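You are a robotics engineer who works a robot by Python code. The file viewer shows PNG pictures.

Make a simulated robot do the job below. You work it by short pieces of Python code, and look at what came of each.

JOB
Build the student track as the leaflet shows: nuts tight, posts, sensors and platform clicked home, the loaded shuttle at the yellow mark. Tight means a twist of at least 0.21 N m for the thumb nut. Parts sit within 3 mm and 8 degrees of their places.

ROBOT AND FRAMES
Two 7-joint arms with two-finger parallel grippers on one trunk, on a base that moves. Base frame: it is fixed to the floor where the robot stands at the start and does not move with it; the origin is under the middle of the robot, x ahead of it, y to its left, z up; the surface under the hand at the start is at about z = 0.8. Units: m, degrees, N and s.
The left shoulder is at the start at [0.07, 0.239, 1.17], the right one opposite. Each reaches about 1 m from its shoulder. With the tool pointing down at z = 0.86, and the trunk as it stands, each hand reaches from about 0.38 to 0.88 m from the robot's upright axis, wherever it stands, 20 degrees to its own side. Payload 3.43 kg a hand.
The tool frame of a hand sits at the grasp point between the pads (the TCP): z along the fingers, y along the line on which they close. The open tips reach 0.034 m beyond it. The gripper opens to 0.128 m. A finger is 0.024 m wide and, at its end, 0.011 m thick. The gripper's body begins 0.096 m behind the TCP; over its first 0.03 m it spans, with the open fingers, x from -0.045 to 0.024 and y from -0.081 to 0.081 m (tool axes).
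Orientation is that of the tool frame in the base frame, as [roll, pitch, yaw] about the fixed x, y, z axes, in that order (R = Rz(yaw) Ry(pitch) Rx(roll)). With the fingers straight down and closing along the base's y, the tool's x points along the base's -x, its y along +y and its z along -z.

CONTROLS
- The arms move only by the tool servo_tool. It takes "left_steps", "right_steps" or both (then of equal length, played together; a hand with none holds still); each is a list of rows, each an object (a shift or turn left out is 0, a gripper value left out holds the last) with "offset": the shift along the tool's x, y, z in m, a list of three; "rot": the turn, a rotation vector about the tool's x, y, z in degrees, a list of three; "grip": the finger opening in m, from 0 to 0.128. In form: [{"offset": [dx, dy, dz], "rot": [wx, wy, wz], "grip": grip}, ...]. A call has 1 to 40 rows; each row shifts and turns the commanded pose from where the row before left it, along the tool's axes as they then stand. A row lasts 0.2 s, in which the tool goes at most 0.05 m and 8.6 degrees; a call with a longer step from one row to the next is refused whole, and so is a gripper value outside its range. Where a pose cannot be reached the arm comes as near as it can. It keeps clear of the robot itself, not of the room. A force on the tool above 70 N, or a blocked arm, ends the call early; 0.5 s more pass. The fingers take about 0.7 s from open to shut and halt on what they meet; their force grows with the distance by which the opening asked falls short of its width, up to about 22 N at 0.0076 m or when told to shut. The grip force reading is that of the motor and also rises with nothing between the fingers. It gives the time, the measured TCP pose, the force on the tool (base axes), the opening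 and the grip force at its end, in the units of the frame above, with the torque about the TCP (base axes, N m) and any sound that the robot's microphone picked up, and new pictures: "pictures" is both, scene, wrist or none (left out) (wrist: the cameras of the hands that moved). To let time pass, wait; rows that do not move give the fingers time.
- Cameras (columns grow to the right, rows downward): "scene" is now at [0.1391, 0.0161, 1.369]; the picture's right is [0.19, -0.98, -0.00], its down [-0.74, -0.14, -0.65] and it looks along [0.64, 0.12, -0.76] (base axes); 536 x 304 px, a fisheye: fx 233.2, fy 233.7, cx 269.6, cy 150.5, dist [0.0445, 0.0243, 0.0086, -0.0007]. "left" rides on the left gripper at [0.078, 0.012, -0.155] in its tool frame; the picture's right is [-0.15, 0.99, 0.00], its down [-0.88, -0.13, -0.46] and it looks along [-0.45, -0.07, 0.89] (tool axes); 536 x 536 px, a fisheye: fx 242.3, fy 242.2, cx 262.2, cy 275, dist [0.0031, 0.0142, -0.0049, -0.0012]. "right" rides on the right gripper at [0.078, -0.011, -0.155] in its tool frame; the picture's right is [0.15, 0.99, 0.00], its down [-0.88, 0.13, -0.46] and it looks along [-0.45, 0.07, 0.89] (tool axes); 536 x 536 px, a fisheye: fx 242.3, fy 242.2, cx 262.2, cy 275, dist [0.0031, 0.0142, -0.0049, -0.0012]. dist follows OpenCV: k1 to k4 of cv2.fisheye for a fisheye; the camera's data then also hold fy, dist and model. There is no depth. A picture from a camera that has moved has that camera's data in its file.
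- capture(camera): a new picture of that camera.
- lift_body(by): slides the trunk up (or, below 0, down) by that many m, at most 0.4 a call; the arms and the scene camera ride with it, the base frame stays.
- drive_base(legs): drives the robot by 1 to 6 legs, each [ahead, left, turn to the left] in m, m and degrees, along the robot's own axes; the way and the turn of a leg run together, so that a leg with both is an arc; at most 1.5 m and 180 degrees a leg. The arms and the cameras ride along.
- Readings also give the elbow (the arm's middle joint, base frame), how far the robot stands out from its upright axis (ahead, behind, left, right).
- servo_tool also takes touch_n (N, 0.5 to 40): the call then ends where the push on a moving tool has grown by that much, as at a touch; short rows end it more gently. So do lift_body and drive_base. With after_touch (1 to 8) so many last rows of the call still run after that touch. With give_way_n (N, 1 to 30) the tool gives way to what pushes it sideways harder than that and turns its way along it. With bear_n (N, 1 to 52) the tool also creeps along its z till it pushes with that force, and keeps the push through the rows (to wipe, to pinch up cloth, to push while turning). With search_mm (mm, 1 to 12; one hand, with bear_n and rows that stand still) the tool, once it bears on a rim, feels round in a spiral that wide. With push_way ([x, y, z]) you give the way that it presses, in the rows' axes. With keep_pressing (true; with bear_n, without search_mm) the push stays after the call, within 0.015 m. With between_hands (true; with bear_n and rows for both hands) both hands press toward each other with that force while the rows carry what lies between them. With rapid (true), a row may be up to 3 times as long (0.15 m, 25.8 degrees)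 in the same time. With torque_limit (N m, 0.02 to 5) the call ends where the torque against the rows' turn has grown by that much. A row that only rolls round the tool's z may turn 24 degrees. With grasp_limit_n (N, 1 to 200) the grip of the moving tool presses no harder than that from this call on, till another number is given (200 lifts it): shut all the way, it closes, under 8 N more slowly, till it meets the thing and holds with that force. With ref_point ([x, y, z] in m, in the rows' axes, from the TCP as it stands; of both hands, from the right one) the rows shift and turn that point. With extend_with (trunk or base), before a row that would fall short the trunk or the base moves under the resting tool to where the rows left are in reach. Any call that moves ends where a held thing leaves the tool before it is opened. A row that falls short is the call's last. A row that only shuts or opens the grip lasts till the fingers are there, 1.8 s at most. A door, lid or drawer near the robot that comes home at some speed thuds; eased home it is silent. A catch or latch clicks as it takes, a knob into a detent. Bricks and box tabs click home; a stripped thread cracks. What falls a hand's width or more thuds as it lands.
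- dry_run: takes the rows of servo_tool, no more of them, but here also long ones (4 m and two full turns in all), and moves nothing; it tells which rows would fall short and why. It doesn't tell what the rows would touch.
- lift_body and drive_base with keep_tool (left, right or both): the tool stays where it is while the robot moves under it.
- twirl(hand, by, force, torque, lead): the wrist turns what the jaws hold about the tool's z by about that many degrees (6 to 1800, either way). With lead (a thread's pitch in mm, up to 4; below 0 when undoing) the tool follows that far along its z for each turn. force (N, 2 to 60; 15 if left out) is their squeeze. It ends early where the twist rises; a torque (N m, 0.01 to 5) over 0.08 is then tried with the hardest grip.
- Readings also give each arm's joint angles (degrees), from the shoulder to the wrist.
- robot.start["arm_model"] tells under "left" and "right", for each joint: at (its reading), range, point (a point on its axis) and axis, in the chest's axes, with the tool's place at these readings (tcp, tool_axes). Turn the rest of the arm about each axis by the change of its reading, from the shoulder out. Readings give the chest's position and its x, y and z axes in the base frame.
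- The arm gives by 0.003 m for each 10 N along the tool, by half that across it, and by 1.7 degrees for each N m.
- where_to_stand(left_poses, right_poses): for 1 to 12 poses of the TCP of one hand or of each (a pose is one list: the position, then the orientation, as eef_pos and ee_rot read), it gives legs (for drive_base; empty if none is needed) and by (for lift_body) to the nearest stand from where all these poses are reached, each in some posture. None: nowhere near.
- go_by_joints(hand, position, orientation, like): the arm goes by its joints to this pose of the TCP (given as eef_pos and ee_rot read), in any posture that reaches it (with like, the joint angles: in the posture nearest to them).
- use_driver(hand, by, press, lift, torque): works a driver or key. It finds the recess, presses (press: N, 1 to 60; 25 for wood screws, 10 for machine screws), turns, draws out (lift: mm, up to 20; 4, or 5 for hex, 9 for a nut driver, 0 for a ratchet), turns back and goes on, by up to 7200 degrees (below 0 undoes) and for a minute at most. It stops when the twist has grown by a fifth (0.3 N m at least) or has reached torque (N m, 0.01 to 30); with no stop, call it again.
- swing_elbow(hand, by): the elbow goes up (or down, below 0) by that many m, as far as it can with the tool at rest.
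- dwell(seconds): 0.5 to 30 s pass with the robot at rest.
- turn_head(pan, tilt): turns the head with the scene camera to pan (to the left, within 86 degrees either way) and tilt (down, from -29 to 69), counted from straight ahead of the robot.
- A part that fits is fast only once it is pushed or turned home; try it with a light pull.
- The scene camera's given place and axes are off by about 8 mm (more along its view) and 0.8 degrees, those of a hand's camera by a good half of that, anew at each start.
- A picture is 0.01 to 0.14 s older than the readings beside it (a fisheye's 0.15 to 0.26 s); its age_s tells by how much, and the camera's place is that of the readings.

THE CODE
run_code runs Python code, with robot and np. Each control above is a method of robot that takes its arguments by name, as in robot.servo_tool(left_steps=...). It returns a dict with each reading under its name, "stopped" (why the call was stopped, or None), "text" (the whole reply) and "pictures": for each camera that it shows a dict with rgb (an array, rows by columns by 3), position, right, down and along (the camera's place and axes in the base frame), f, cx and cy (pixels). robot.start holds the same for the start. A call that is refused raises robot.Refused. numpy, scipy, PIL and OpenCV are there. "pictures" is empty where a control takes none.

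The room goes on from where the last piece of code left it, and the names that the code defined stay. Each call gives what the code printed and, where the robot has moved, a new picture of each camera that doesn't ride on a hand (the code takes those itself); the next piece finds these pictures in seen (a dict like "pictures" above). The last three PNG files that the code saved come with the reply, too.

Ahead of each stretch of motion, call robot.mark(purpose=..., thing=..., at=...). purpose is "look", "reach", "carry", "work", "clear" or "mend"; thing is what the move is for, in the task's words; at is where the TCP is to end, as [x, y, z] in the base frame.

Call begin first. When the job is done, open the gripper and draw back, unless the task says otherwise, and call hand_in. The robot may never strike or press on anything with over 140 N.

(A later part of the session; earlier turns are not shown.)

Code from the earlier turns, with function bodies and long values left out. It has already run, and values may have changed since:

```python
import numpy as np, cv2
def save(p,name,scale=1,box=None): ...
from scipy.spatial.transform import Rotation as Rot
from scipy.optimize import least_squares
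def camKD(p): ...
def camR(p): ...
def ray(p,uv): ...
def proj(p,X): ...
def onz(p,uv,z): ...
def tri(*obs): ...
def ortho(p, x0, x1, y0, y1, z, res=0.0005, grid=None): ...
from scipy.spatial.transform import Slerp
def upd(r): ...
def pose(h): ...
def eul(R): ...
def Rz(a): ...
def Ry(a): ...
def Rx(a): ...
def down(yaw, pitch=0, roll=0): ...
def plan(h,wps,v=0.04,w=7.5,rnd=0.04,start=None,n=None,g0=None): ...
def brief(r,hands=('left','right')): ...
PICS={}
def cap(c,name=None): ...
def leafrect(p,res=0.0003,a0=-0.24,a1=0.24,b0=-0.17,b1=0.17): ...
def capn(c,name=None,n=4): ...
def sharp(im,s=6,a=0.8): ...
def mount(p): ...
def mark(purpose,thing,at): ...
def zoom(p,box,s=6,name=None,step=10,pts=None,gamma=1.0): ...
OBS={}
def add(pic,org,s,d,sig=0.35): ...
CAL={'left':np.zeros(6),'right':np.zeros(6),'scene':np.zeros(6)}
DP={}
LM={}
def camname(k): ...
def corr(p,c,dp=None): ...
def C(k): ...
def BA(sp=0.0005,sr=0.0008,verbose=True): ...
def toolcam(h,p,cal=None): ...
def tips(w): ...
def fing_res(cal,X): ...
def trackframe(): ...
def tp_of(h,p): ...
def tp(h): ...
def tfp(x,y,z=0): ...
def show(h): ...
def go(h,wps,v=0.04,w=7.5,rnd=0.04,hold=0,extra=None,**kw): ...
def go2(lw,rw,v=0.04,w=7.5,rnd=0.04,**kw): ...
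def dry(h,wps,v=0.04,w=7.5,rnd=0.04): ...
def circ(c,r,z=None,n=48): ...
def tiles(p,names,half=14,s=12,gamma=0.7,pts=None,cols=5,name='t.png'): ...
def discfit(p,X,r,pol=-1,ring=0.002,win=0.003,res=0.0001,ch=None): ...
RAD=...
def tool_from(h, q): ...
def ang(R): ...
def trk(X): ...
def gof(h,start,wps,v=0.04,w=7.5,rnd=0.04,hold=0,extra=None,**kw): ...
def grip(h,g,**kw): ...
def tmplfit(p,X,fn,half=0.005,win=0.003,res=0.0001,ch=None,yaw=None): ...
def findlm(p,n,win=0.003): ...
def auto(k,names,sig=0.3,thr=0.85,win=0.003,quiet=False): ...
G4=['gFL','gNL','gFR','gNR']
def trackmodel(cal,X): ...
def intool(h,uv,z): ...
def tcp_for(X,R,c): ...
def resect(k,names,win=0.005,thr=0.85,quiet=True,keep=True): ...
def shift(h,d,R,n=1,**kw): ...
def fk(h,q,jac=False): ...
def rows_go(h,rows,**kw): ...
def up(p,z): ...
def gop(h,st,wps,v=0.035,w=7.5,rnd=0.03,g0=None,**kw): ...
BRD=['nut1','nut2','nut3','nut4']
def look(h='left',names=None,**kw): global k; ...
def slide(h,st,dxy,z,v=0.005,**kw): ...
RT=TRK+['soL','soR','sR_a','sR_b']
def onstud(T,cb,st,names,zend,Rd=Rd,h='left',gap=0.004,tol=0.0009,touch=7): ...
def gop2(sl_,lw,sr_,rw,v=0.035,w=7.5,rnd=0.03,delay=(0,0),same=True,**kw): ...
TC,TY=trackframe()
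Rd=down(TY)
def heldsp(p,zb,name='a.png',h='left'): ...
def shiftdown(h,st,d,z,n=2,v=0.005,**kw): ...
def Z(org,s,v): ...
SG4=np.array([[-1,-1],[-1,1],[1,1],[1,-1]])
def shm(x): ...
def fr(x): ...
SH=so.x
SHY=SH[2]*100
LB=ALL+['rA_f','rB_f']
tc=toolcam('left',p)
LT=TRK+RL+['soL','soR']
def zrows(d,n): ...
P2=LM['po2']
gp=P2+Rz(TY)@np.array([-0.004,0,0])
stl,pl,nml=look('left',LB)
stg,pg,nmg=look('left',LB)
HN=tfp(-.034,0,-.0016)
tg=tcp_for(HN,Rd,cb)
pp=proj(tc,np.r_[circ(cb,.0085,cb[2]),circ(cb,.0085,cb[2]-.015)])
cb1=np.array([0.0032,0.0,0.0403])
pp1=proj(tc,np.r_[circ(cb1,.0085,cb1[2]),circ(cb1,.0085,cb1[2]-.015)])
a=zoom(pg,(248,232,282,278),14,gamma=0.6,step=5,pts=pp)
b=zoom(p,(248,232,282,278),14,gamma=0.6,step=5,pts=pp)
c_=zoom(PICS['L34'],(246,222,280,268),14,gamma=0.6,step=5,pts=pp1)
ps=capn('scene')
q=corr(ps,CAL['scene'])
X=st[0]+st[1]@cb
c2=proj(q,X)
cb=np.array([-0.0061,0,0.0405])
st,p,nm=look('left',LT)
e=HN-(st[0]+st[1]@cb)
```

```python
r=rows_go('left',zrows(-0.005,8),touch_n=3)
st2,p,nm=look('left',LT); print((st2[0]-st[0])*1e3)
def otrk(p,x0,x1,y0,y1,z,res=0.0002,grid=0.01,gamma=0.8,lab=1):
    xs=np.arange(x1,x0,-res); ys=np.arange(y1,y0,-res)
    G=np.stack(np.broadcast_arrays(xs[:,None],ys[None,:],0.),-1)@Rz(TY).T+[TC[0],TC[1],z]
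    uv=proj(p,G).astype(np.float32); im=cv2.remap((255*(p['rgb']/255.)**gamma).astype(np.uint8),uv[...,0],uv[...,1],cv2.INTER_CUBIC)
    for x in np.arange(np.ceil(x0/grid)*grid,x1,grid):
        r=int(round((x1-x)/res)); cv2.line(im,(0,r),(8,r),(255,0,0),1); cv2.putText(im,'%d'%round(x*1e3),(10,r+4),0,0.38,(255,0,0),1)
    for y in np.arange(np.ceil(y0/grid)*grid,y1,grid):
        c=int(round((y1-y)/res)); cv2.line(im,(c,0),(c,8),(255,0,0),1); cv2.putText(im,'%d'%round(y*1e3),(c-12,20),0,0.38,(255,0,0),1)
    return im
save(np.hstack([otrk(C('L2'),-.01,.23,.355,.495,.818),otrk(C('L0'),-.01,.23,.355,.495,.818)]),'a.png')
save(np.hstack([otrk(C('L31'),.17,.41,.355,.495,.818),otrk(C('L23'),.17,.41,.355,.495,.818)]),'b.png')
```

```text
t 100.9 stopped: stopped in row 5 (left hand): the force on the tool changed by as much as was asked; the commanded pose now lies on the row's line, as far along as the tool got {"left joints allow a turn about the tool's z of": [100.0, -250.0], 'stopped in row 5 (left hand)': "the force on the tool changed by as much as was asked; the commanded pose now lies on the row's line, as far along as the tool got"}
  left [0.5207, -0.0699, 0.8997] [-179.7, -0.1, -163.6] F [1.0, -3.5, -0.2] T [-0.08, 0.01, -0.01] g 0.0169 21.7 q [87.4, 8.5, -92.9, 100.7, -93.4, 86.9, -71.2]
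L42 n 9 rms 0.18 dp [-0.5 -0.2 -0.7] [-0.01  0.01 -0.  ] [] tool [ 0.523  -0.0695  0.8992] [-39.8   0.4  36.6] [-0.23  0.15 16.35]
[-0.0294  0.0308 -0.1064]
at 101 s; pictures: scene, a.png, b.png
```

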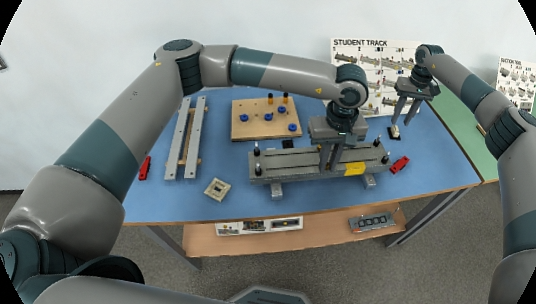

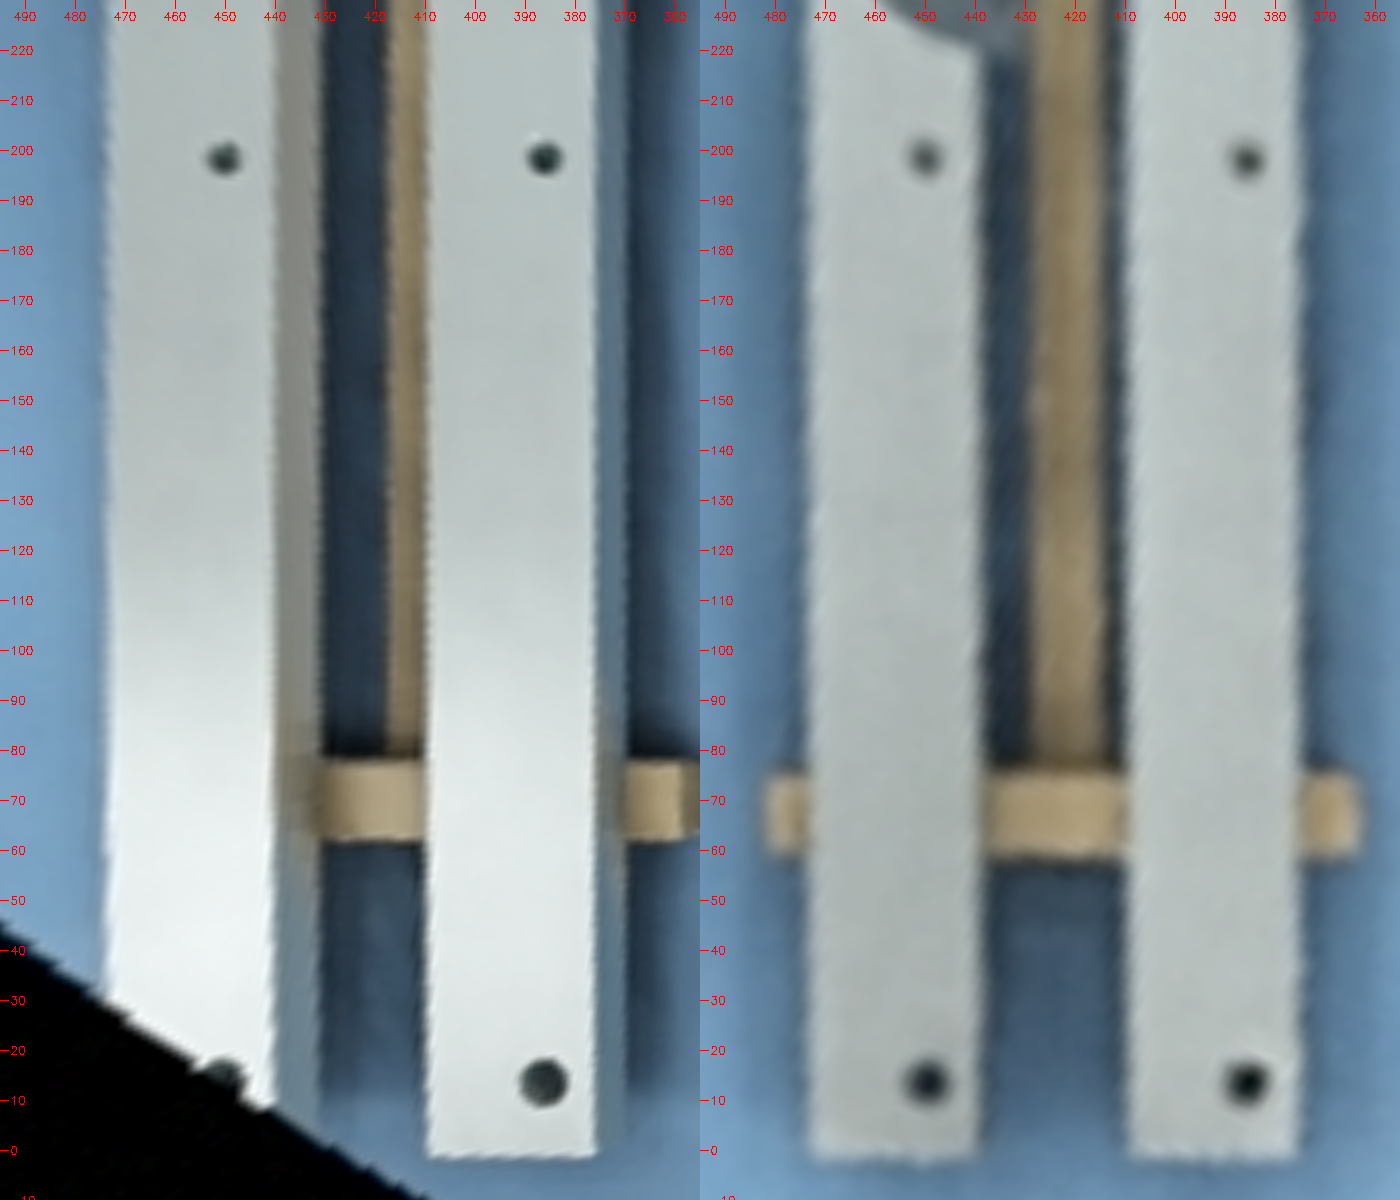

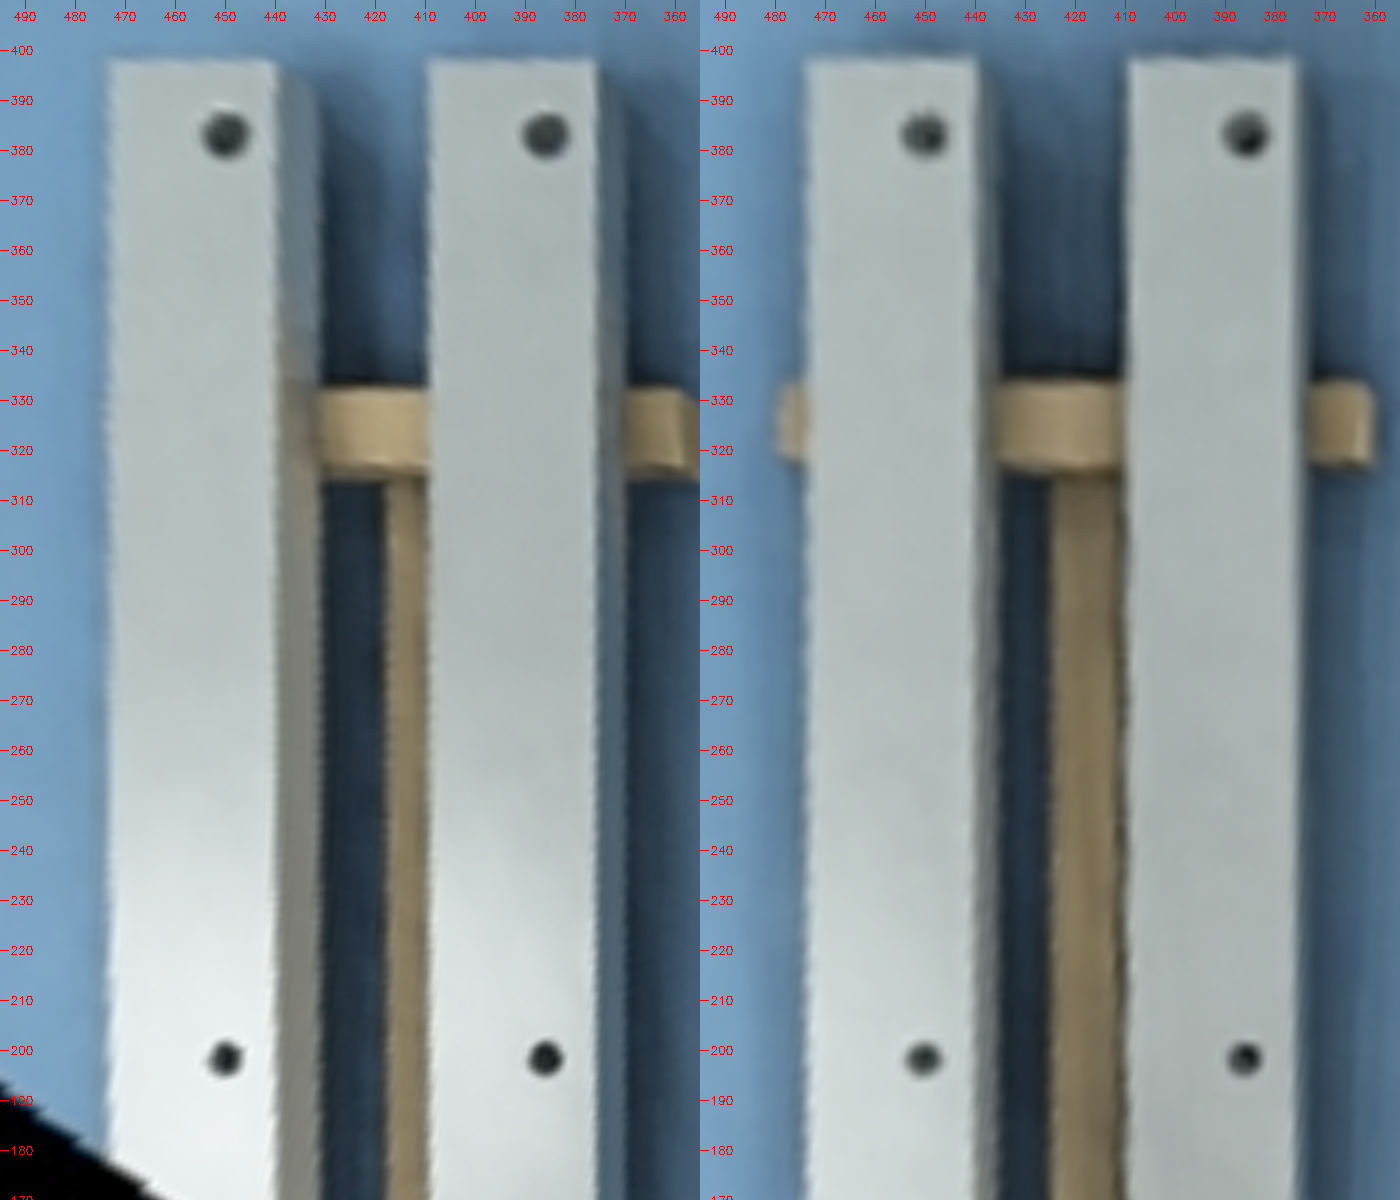

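```python
mark('clear','post',up(st2[0],0.95))
grip('left',0.026)
RA=tfp(.1983,.3930); mark('reach','rail',up(RA,0.87))
gop('left',st2,[(up(st2[0],0.975),None,0.026),(up(RA,0.975),Rd,0.046),(up(RA,0.88),Rd,0.046)],rnd=0.04)
sr,pr,nmr=look('right',RT+['nut2','nut3','nut4'])
m=shm(SH); zoom(pr,(228,195,298,275),12,'a.png',gamma=0.7,pts=proj(C(nmr),np.concatenate(list(m.values()))))
stl,pl,nml=look('left',LB); save(pl,'l.png',2)
```

```text
t 101.6 stopped: None {'left_mean force': [0.31, -0.86, 0.16], 'right_mean force': [0.02, -0.08, -0.15], "left joints allow a turn about the tool's z of": [100.0, -250.0]}
  left [0.5225, -0.0693, 0.8998] [-179.8, -0.1, -163.6] F [-0.8, 0.2, 0.2] T [0.0, 0.02, 0.03] g 0.0258 0.1 q [87.4, 8.5, -92.9, 100.6, -93.3, 87.0, -71.4]
t 106.6 stopped: None {"left joints allow a turn about the tool's z of": [40.0, -290.0]}
  left [0.636, 0.3767, 0.8824] [-179.9, 0.1, -163.3] F [0.1, -1.4, 0.3] T [0.02, 0.01, -0.02] g 0.0457 0.1 q [85.7, 53.5, -90.6, 92.8, -93.0, 85.8, -123.9]
R43 n 6 rms 0.10 dp [-0.5 -0.8  0.7] [-0.01  0.01  0.02] [] tool [ 0.7819 -0.3382  0.8902] [ 131.2 -331.2   27.6] [-0.26  0.46  3.49]
L44 n 10 rms 0.18 dp [-1.3  1.  -1.1] [-0.03 -0.03  0.03] [] tool [0.6367 0.3778 0.8815] [197.4 396.3  18.9] [ 0.03 -0.02 16.68]
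at 107 s; pictures: scene, a.png, l.png
```

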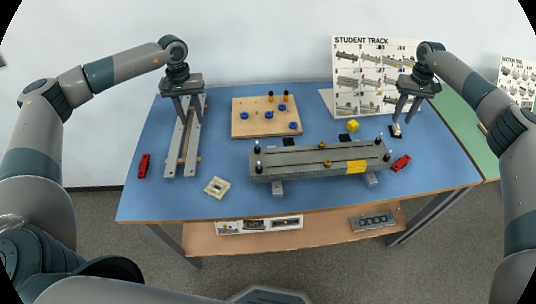

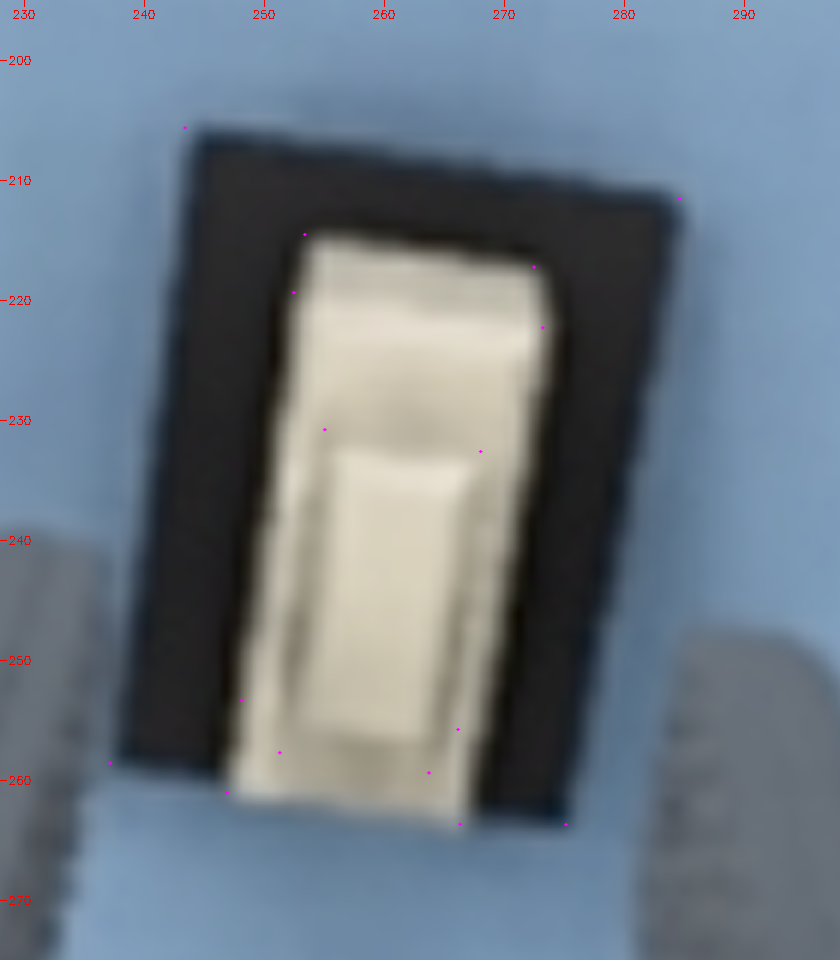

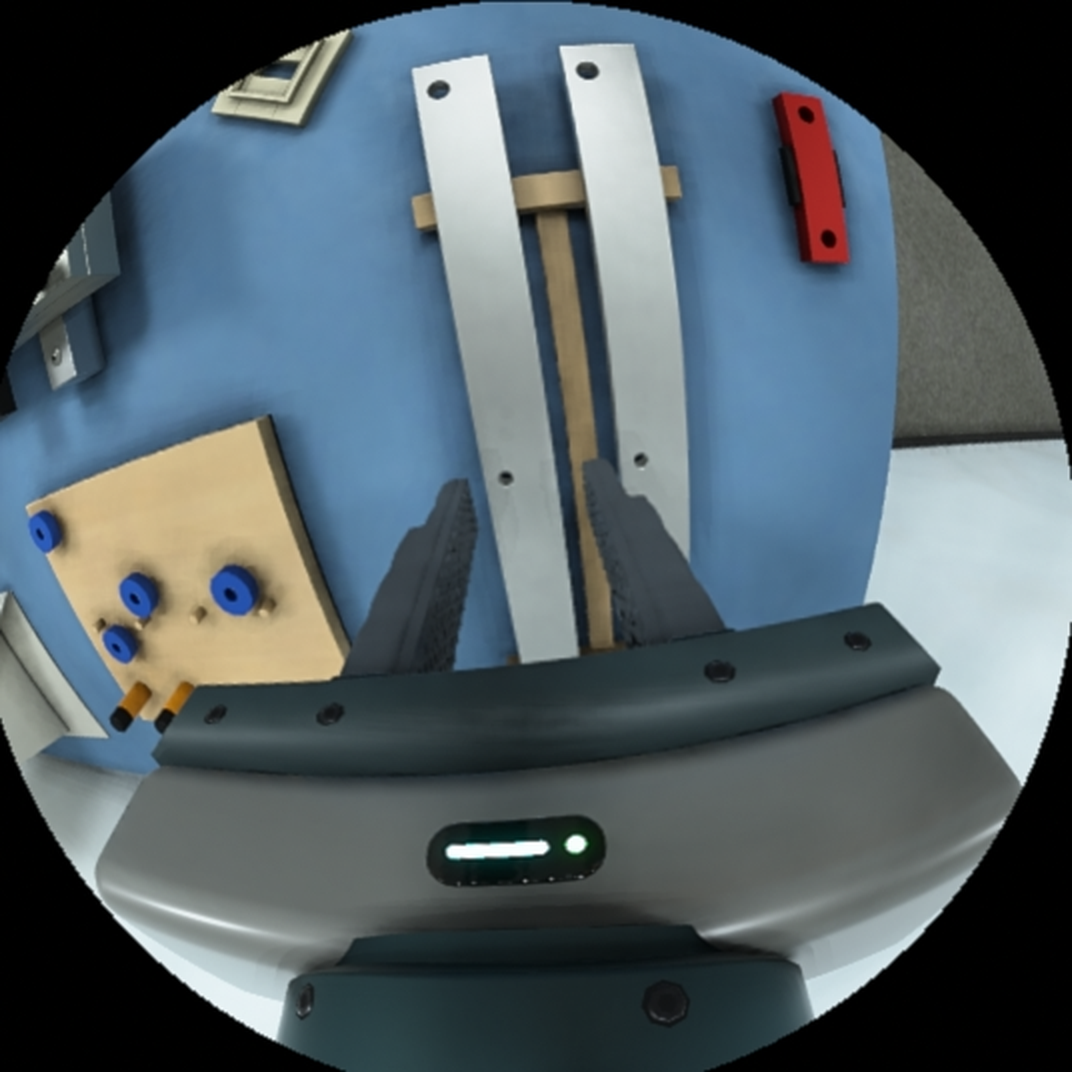

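```python
shc=np.array([SH[0],SH[1],0.7975]); Rs=down(SHY)
mark('reach','shuttle',up(shc,0.8445))
gop('right',sr,[(up(sr[0]+(shc-sr[0])*0.6,0.8445),Rs)],v=0.015)
stg,pg,nmg=look('right',RT+['nut2','nut3','nut4']); cb=stg[1].T@(shc-stg[0]); print('shuttle in tool',cb)
grip('right',0.0)
Rp=down(TY-90); SHT=tfp(0,-.090,-.0028); cb[1]=0.0003; tg=tcp_for(SHT,Rp,cb)
mark('carry','shuttle',tg)
w_=[(up(stg[0],0.90),Rs),(up(tfp(.10,-.28),0.99),down(-20)),(up(tg,0.985),Rp),(up(tg,0.93),Rp)]
gop('right',stg,w_,rnd=0.03)
sr,pr,nmr=look('right',RT); print(trk(sr[0]+sr[1]@cb)); save(pr,'r.png',2)
tcr=toolcam('right',pr)
def shtool(cb): 
    f=lambda L,W,z:np.c_[SG4*[L/2,W/2],np.full(4,-z)]+cb
    return np.r_[f(.060,.042,.003),f(.044,.02,.003),f(.044,.02,.0245),f(.024,.010,.033)]
zoom(pr,(215,190,310,300),9,'a.png',gamma=0.7,pts=proj(tcr,shtool(cb)))
```

```text
t 108.2 stopped: None {"right joints allow a turn about the tool's z of": [330.0, -10.0]}
  right [0.7811, -0.3381, 0.8459] [-179.9, 0.0, -176.6] F [0.3, 0.0, 0.7] T [0.03, 0.02, -0.03] g 0.0398 0.1 q [81.9, 30.7, -86.4, 52.0, -95.4, 84.9, -162.0]
R45 n 2 rms 0.02 dp [-0.6  0.1  0. ] [0. 0. 0.] [] tool [ 0.7816 -0.3387  0.8451] [ 130.8 -331.7  -17.5] [-0.17 -0.02  3.45]
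shuttle in tool [-0.0002  0.0002  0.0476]
t 108.8 stopped: None {'left_mean force': [-0.1, 0.12, 0.01], 'right_mean force': [-0.08, 0.23, 0.28], "right joints allow a turn about the tool's z of": [330.0, -10.0]}
  right [0.7815, -0.3381, 0.8457] [-179.9, -0.1, -176.6] F [-1.4, 0.5, 0.0] T [0.05, -0.04, 0.0] g 0.0184 22.2 q [81.9, 30.6, -86.4, 51.8, -95.3, 85.0, -162.2]
t 112.7 stopped: None {"right joints allow a turn about the tool's z of": [210.0, -130.0]}
  right [0.5868, -0.144, 0.9307] [179.9, -0.4, 106.3] F [1.0, -0.7, -1.1] T [0.02, -0.01, 0.0] g 0.0184 22.6 q [85.7, 34.3, -84.4, 105.7, -92.8, 93.4, -35.4]
R46 n 1 rms 0.06 dp [ 0.8  1.9 -0.5] [ 0.02 -0.01  0.  ] [] tool [ 0.5883 -0.1428  0.9293] [  1.8 -88.6  66.7] [  0.24   0.49 -73.53]
[  2.3 -88.4  19.1]
at 113 s; pictures: scene, r.png, a.png
```

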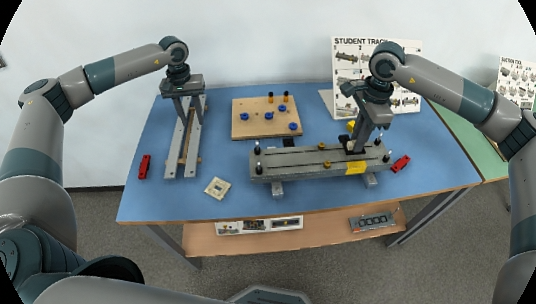

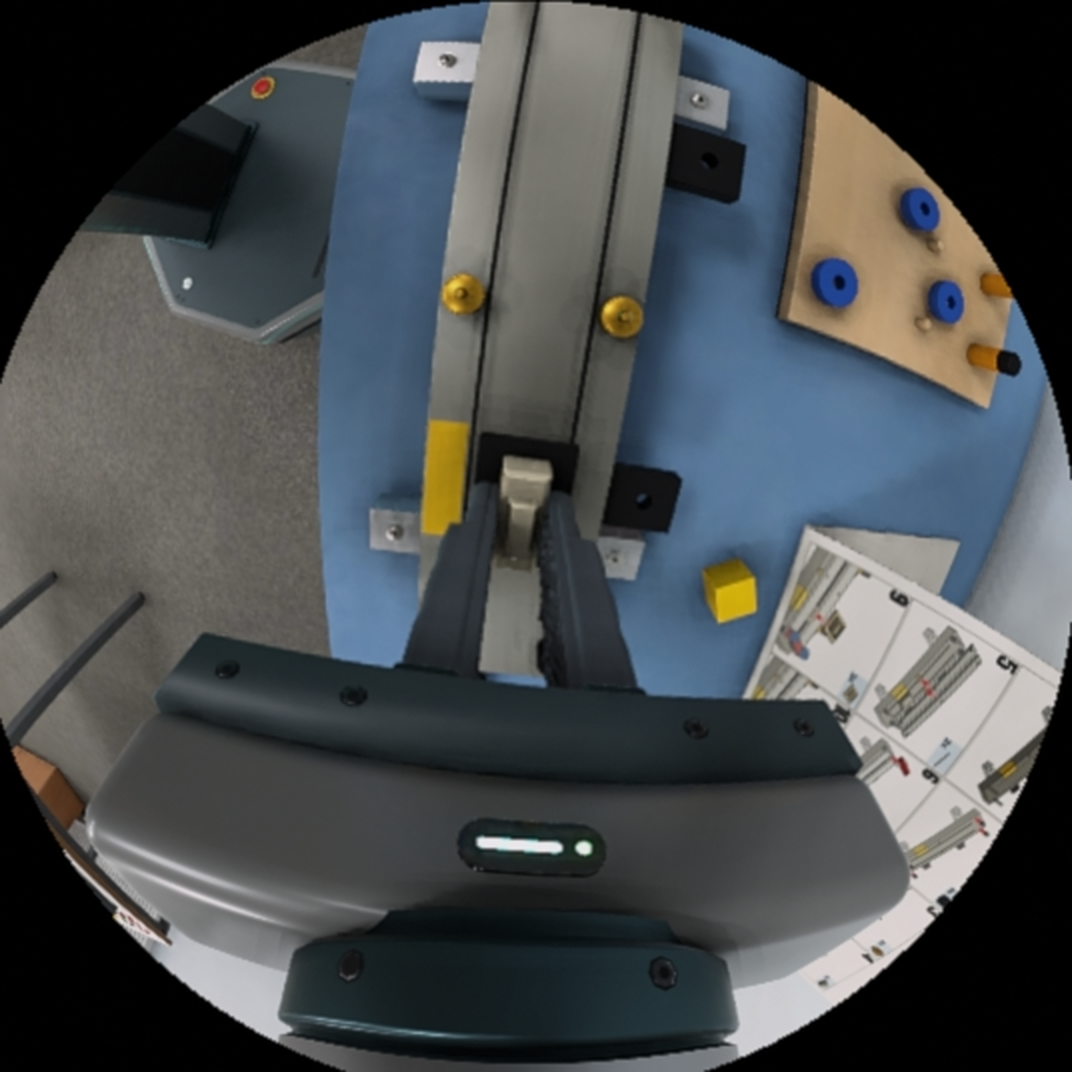

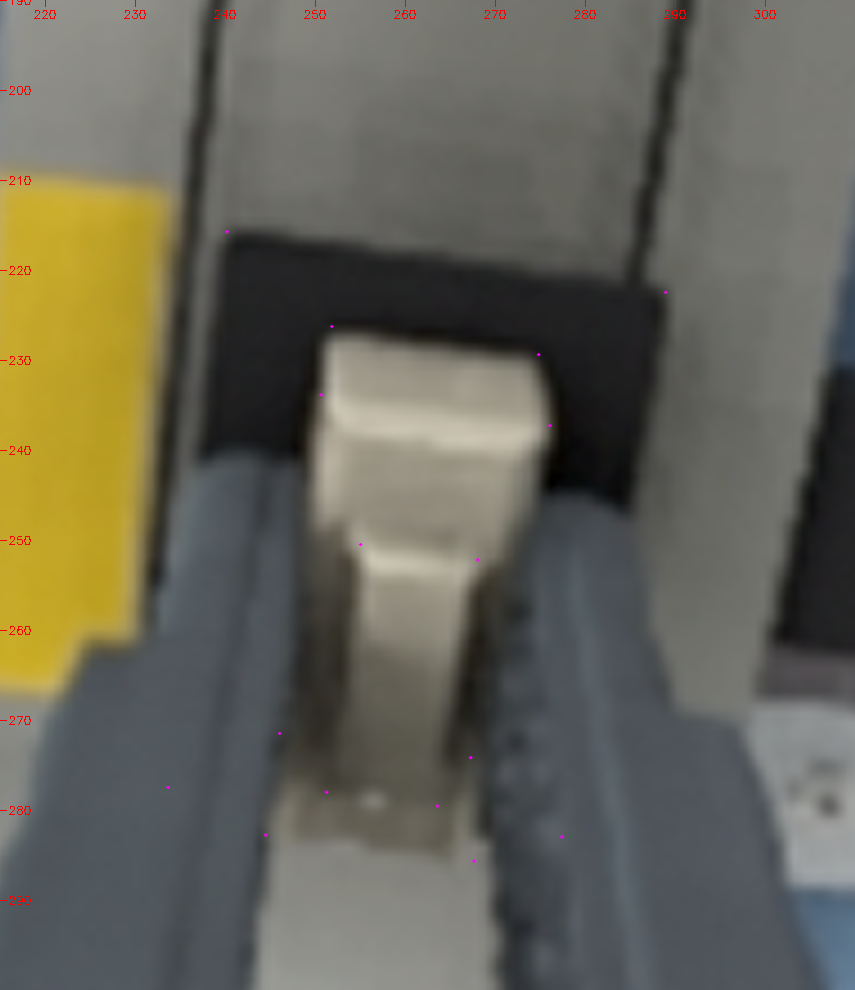

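```python
LM['qF']=tfp(.034,0,.005); LM['qN']=tfp(-.034,0,.005)
_f0=findlm
def findlm(p,n,win=0.003):
    if n[0]=='q': return discfit(p,LM[n],.0087,pol=1,ring=0.003,win=win,ch=(.6,.4,-1))
    return _f0(p,n,win)
def linefit(p,X,d,prof,half=0.004,win=0.003,L=0.008,res=0.0001,ch=None):
    d=np.array(d,float); nrm=np.array([-d[1],d[0],0]); a=np.arange(-int((half+win)/res),int((half+win)/res)+1)*res; b=np.linspace(-L,L,17)
    G=X+a[:,None,None]*nrm+b[None,:,None]*d; uv=proj(p,G).astype(np.float32)
    if np.hypot(uv[...,0]-268,uv[...,1]-268).max()>258 and p['rgb'].shape[0]>400: return None
    g=p['rgb'].astype(np.float32); g=g.mean(2) if ch is None else g@np.array(ch,np.float32)
    I=cv2.remap(g,uv[...,0],uv[...,1],cv2.INTER_CUBIC); m=int(half/res); px=np.linalg.norm(X-p['position'])/p['f']
    T=cv2.GaussianBlur(np.repeat(prof(np.arange(-m,m+1)*res)[:,None],17,1).astype(np.float32),(1,0),sigmaX=0,sigmaY=0.65*px/res,borderType=cv2.BORDER_REPLICATE)
    cc=cv2.matchTemplate(I,T,cv2.TM_CCOEFF_NORMED)[:,0]; i=int(np.argmax(cc))
    return proj(p,X+a[i+m]*nrm),float(cc[i]),float(a[i+m]),nrm
def riblines(): return [(tfp(sx*.02355,y),Rz(TY)[:,1],lambda t:-1.*(abs(t)<.001)) for sx in(-1,1) for y in np.arange(-.15,.151,.03)]
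LINES=riblines()
def resect(k,names,win=0.005,thr=0.85,quiet=True,lines=None):
    h=camname(k); DP[k]=np.zeros(6); lines=LINES if lines is None else lines
    for it,w_ in enumerate((win,0.0012)):
        for n in names: OBS.pop((k,n),None)
        auto(k,names,win=w_,thr=thr,quiet=quiet or it==0)
        LO=[]
        for X,d,prof in lines:
            o=linefit(C(k),X,d,prof,win=w_)
            if o and o[1]>0.92 and abs(o[2])<w_*0.95:
                a=proj(C(k),[X,X+d*0.001]); t=a[1]-a[0]; t/=np.linalg.norm(t); LO.append((X,o[0],np.array([-t[1],t[0]])))
        ns=[n for (kk,n) in OBS if kk==k and n in LM]; X=np.array([LM[n] for n in ns]).reshape(-1,3); UV=np.array([OBS[k,n][0] for n in ns]).reshape(-1,2); SG=np.array([OBS[k,n][1]*(2 if n[0]=='q' else 1) for n in ns])
        def res_(d):
            q=corr(PICS[k],CAL[h],d)
            return (proj(q,X)-UV), (((proj(q,np.array([l[0] for l in LO]))-np.array([l[1] for l in LO]))*np.array([l[2] for l in LO])).sum(1) if LO else np.zeros(0))
        def f(d):
            a,b=res_(d); e=np.r_[(a/SG[:,None]*1.5).ravel(),b/0.3]
            return np.r_[np.sign(e)*np.sqrt(2*(np.sqrt(1+e*e)-1)),d/np.r_[[.001]*3,[.0008]*3]]
        s=least_squares(f,DP[k]+1e-6,x_scale=1e-3); DP[k]=s.x
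    e,el=res_(DP[k]); st=tool_from(h,C(k))
    print(k,'n',len(ns),len(LO),'rms %.2f %.2f'%(np.sqrt((e**2).mean()) if len(e) else 0,np.sqrt((el**2).mean()) if len(el) else 0),'dp',np.round(DP[k][:3]*1e3,1),np.round(np.degrees(DP[k][3:]),2),[(n,np.round(a,1).tolist()) for n,a in zip(ns,e) if np.hypot(*a)>0.6],'tool',st[0],trk(st[0]),ang(st[1]))
    return st
T2=G4+['yL','yR','qF','qN','soL','soR']+BRD
sr=resect(nmr,T2,quiet=False); print(trk(sr[0]+sr[1]@cb))
```

```text
R46 gFR [270.5 309.7] [0.9 0.4] 0.44 REJ
  R46 gNR [229.1 304.1] [0.7 1.4] -0.36 REJ
  R46 yL [234.  211.3] [ 0.  -0.5] 0.98 
  R46 yR [227.6 267.1] [-1.4  0.7] 0.59 REJ
  R46 qF [310.  157.6] [0.6 0.4] 0.88 
  R46 qN [230.7 146.5] [-1.2 -0.4] 0.90 
  R46 soL [355.   79.1] [0.4 0.5] 0.73 REJ
  R46 soR [321.9 251.7] [ 1.1 -1.1] 0.49 REJ
  R46 nut2 [419.3 140.8] [0.3 0. ] 0.99 
  R46 nut3 [462.1 103.9] [-0.1 -0.6] 0.99 
  R46 nut4 [475.2 150.7] [0. 0.] 0.97 
R46 n 6 10 rms 0.49 0.11 dp [ 0.8  2.3 -0.7] [ 0.03 -0.01  0.01] [('qF', [-0.8, 0.3]), ('qN', [1.3, 0.3])] tool [ 0.5883 -0.1424  0.929 ] [  1.9 -88.2  66.5] [  0.25   0.51 -73.52]
[  2.4 -88.   18.9]
at 113 s; pictures: none, as the robot has not moved
```

```python
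LM['qF']=tfp(.034,0,.010); LM['qN']=tfp(-.034,0,.010)
cb=np.array([-0.0004,0.0003,0.0476])
tg=tcp_for(SHT,Rp,cb); e=tg-sr[0]
Rm=Slerp([0,1],Rot.from_matrix([sr[1],Rp]))(0.7).as_matrix()
gop('right',sr,[(sr[0]+np.r_[e[:2]*0.65,-0.006],Rm),(up(sr[0]+e*0.65,tg[2]+0.011),Rm)],v=0.004,rnd=0.002)
sr,pr,nmr=look('right',T2); print(trk(sr[0]+sr[1]@cb))
```

```text
t 114.1 stopped: None {"right joints allow a turn about the tool's z of": [210.0, -130.0]}
  right [0.5848, -0.1457, 0.9204] [179.9, 0.1, 106.4] F [-0.5, 0.5, -1.2] T [0.02, -0.02, -0.01] g 0.0184 22.2 q [85.0, 34.3, -85.0, 105.9, -93.8, 93.1, -35.2]
R47 n 5 10 rms 0.28 0.17 dp [ 1.7  1.1 -0.5] [ 0.01 -0.    0.04] [('qN', [0.7, 0.1])] tool [ 0.5875 -0.1443  0.9188] [  0.6 -89.8  56.2] [  0.19  -0.05 -73.57]
[  1.1 -90.2   8.6]
at 114 s; pictures: scene
```

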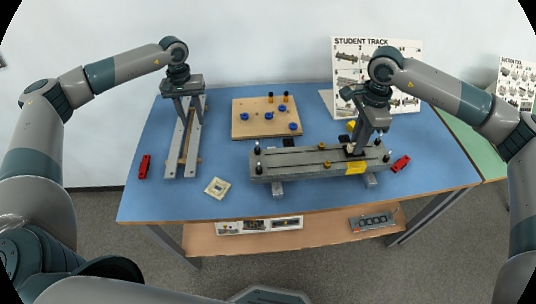

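```python
e=SHT-(sr[0]+sr[1]@cb)
r=shiftdown('right',sr,e*0.9,tg[2]-0.004,n=1,v=0.003,touch_n=3)
sr,pr,nmr=look('right',T2); print(trk(sr[0]+sr[1]@cb))
zoom(pr,(215,190,310,300),9,'a.png',gamma=0.6,pts=proj(tcr,shtool(cb)))
```

```text
t 116.1 stopped: stopped in row 8 (right hand): the force on the tool changed by as much as was asked; the commanded pose now lies on the row's line, as far along as the tool got {"right joints allow a turn about the tool's z of": [210.0, -130.0], 'stopped in row 8 (right hand)': "the force on the tool changed by as much as was asked; the commanded pose now lies on the row's line, as far along as the tool got"}
  right [0.5845, -0.1451, 0.9091] [179.9, 0.1, 106.5] F [0.1, -0.1, -0.3] T [-0.02, 0.05, 0.04] g 0.0184 22.1 q [84.0, 34.3, -85.4, 105.9, -94.7, 92.5, -35.2]
R48 n 5 10 rms 0.26 0.12 dp [ 1.4  1.4 -2.2] [ 0.01 -0.   -0.  ] [('qN', [0.7, 0.0])] tool [ 0.586  -0.1438  0.9079] [ -0.7 -88.9  45.4] [ -0.03  -0.03 -73.51]
[ -0.4 -89.3  -2.2]
at 116 s; pictures: scene, a.png
```

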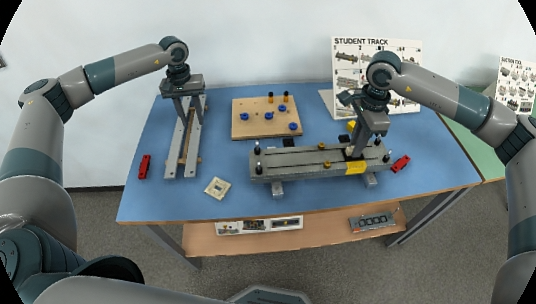

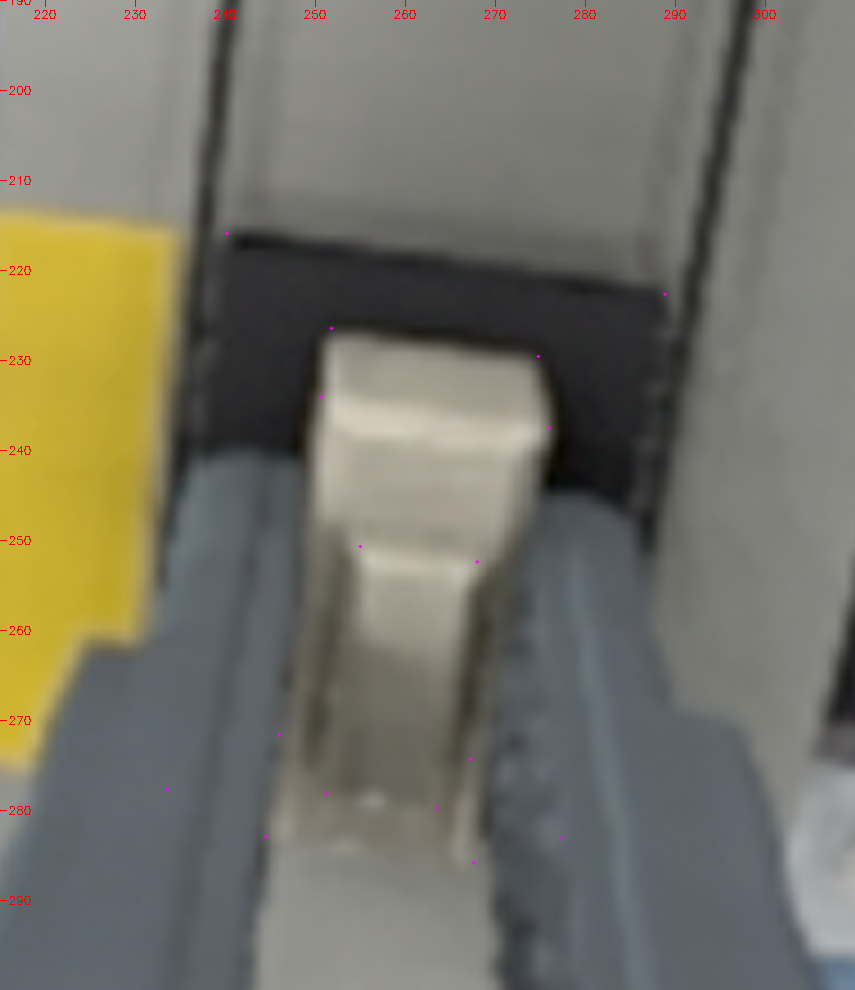

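```python
mark('clear','shuttle',up(sr[0],0.97))
grip('right',0.028)
a,b=LM['sR_a'],LM['sR_b']; ESR=(a+b)/2; ESRY=np.degrees(np.arctan2(b[1]-a[1],b[0]-a[0])); print(ESR,ESRY,np.linalg.norm(a-b))
mark('reach','end stop',up(ESR,0.925))
gop('right',sr,[(up(sr[0],0.985),None,0.028),(up(ESR,0.985),down(ESRY),0.044),(up(ESR,0.925),down(ESRY),0.044)],rnd=0.03)
sr,pr,nmr=look('right',T2+['sR_a','sR_b']); save(pr,'r.png',2)
save(otrk(C(nmr),-.06,.06,-.22,-.02,.863),'a.png')
```

```text
t 116.6 stopped: None {'left_mean force': [0.17, -0.24, -0.4], 'right_mean force': [-0.13, -0.18, 0.3], "right joints allow a turn about the tool's z of": [210.0, -130.0]}
  right [0.5847, -0.1456, 0.9091] [-180.0, 0.1, 106.5] F [0.5, -0.1, 0.4] T [0.0, 0.03, -0.01] g 0.0284 0.2 q [84.0, 34.3, -85.4, 105.8, -94.7, 92.5, -35.3]
[ 0.63   -0.3341  0.8075] -45.55191429699341 0.06818656332802155
t 119.7 stopped: None {"right joints allow a turn about the tool's z of": [260.0, -80.0]}
  right [0.6299, -0.3376, 0.9271] [179.9, 0.1, 134.2] F [-0.7, -0.2, 0.1] T [-0.03, -0.01, -0.04] g 0.0445 0.0 q [84.2, 51.1, -82.5, 96.4, -93.5, 93.1, -89.4]
R49 n 6 3 rms 0.10 0.06 dp [0.4 1.1 0.1] [ 0.01  0.   -0.02] [] tool [ 0.6304 -0.3367  0.9265] [ -13.4 -286.4   63.9] [  0.14  -0.03 -45.65]
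at 120 s; pictures: scene, r.png, a.png
```

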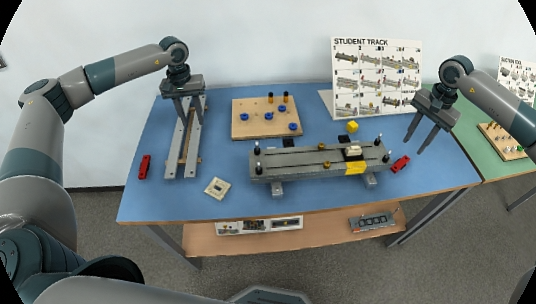

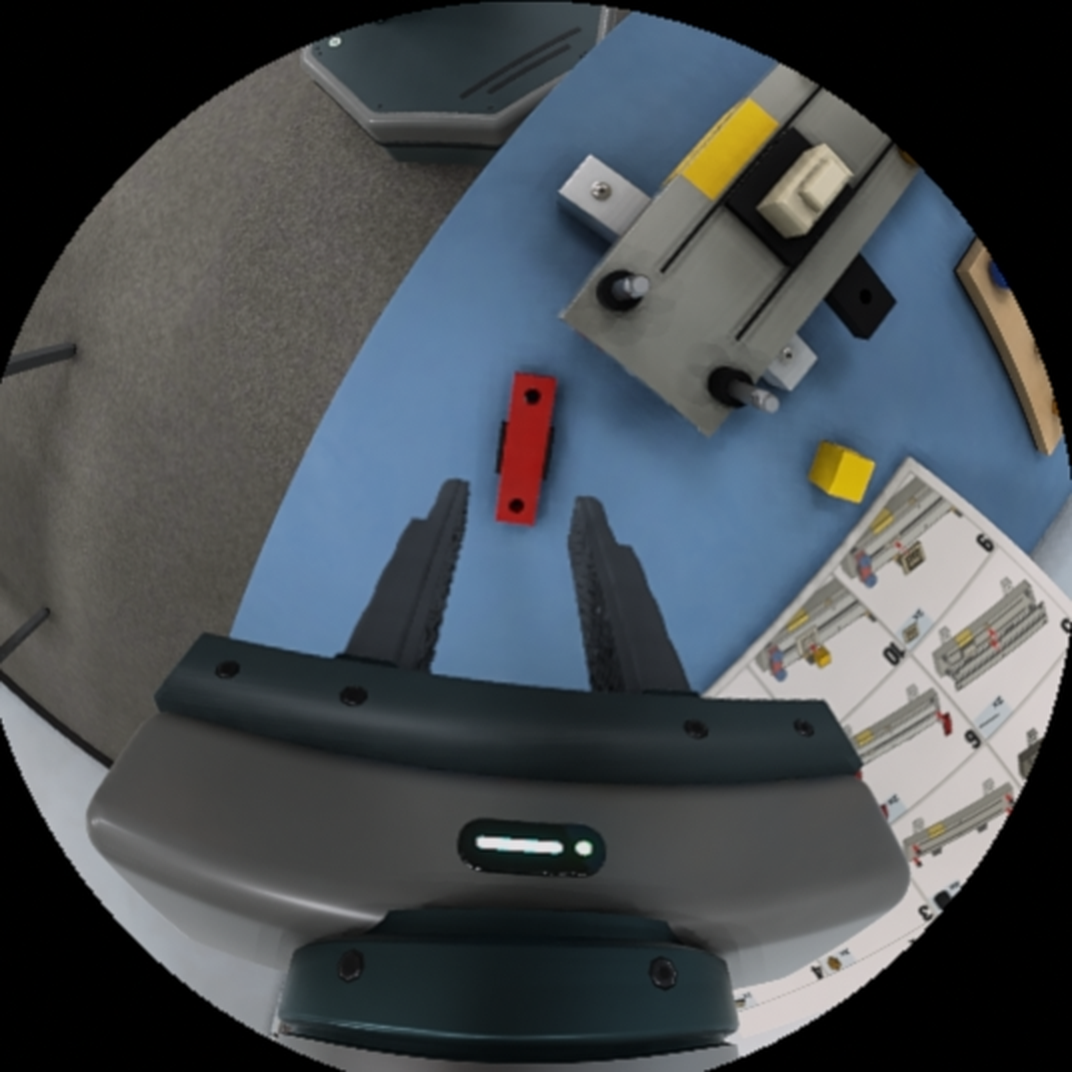

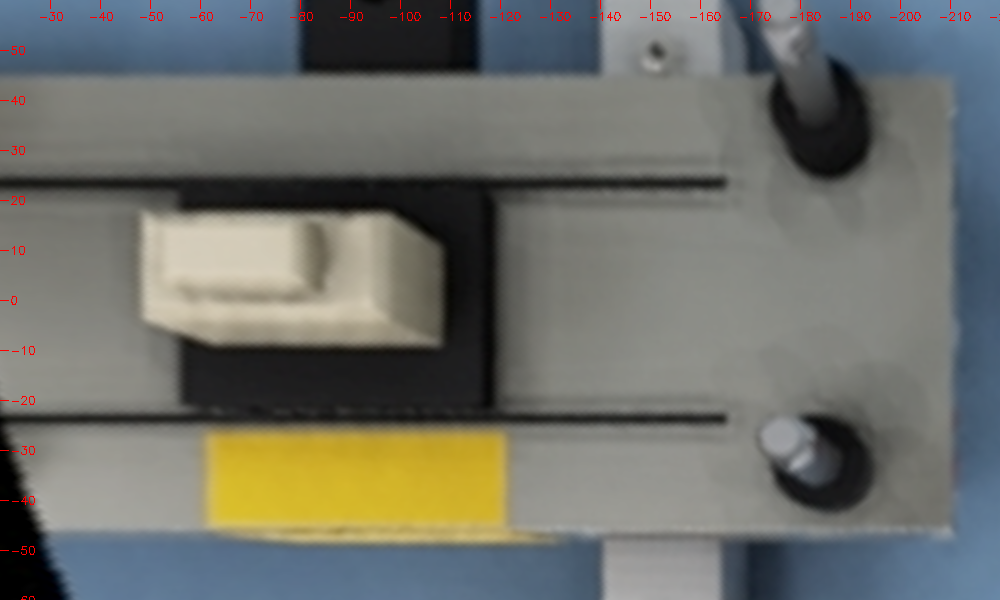

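```python
stl,pl,nml=look('left',LB+['sL_n','sL_f'])
e=RA-stl[0]
mark('reach','rail',up(RA,0.841))
gop('left',stl,[(up(stl[0]+e*0.7,0.86),Rd),(up(stl[0]+e*0.7,0.8405),Rd)],v=0.012,rnd=0.005)
stg,pg,nmg=look('left',LB)
grip('left',0.0)
LBN=[n for n in LB if n[:2]!='rA']
stg2,pg2,nmg2=look('left',LBN)
for n in('rA_n','rA_m'):
    uv,Y,cc=discfit(C(nmg2),LM[n],RAD[n],win=0.005); print(n,uv,trk(Y),cc,stg2[1].T@(Y-stg2[0]))
```

```text
L50 n 10 0 rms 0.20 0.00 dp [-1.3 -0.2 -0.8] [-0.04 -0.04  0.02] [] tool [0.6368 0.3764 0.8819] [197.1 394.9  19.4] [ 0.03 -0.03 16.66]
t 121.3 stopped: None {"left joints allow a turn about the tool's z of": [40.0, -300.0]}
  left [0.6369, 0.376, 0.8404] [180.0, 0.1, -163.3] F [-0.2, 0.1, 0.1] T [0.01, -0.01, -0.03] g 0.0457 0.1 q [81.5, 52.6, -91.5, 91.3, -95.5, 81.7, -124.2]
L51 n 6 0 rms 0.15 0.00 dp [-0.5 -0.7  1.1] [-0.02 -0.02  0.  ] [] tool [0.6375 0.3758 0.841 ] [197.6 394.2 -21.6] [-0.   -0.09 16.66]
t 122.1 stopped: None {'left_mean force': [0.25, 0.07, 0.05], 'right_mean force': [0.12, -0.07, -0.05], "left joints allow a turn about the tool's z of": [40.0, -300.0]}
  left [0.6372, 0.3762, 0.8401] [180.0, 0.1, -163.3] F [-0.6, 0.4, -0.5] T [0.03, -0.18, 0.01] g 0.0333 22.1 q [81.5, 52.6, -91.5, 91.1, -95.5, 81.7, -124.3]
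L52 n 5 0 rms 0.13 0.00 dp [-0.9 -0.8  0.5] [-0.03 -0.02 -0.  ] [] tool [0.6373 0.3759 0.8402] [197.5 394.3 -22.4] [-0.   -0.08 16.66]
rA_n [214.95    21.0101] [ 13.2 387.6 -44.4] 0.9789713621139526 [ 0.1843 -0.0068  0.0218]
rA_m [255.599  254.3015] [197.9 387.6 -45. ] 0.8254373669624329 [-0.0004 -0.0067  0.0226]
at 122 s; pictures: scene
```

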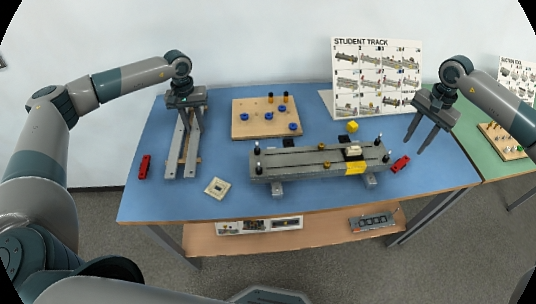

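```python
Rf=down(TY+90); cm=np.array([-0.0004,-0.0067,0.0223])
tg=tcp_for(tfp(.034,0,.0214),Rf,cm)
w_=[(up(stg2[0],0.90),Rd),(up(tfp(.17,.33),0.985),down(TY+15)),(up(tfp(.05,.06),0.99),Rf),(up(tg,0.99),Rf),(up(tg,0.958),Rf)]
print(robot.dry_run(left_steps=plan('left',w_,0.025,5,0.03,start=stg2))['text'])
mark('carry','rail',tg)
gop('left',stg2,w_,v=0.025,w=5,rnd=0.03)
st,p,nm=look('left',T2+['sR_a','sR_b']); save(p,'l.png',2)
sr,pr,nmr=look('right',T2+['sR_a','sR_b']); save(pr,'r.png',2)
```

```text
every row is in reach
t 128.8 stopped: None {"left joints allow a turn about the tool's z of": [170.0, -160.0]}
  left [0.5875, -0.0512, 0.9584] [179.8, -0.1, -73.3] F [0.6, -0.7, -3.7] T [0.03, 0.01, 0.0] g 0.0333 21.2 q [93.4, 9.6, -90.6, 90.6, -86.8, 89.7, 7.6]
L53 n 8 2 rms 0.23 0.06 dp [ 1.8 -3.  -0.4] [-0.05 -0.    0.03] [('qN', [-0.7, -0.1])] tool [ 0.5898 -0.0522  0.9579] [29.2 -2.2 95.3] [  0.26   0.04 106.68]
R54 n 6 2 rms 0.16 0.06 dp [0.7 0.9 0.3] [ 0.   -0.02  0.05] [] tool [ 0.6301 -0.3375  0.9264] [ -14.  -287.    63.8] [  0.08   0.08 -45.75]
at 129 s; pictures: scene, l.png, r.png
```

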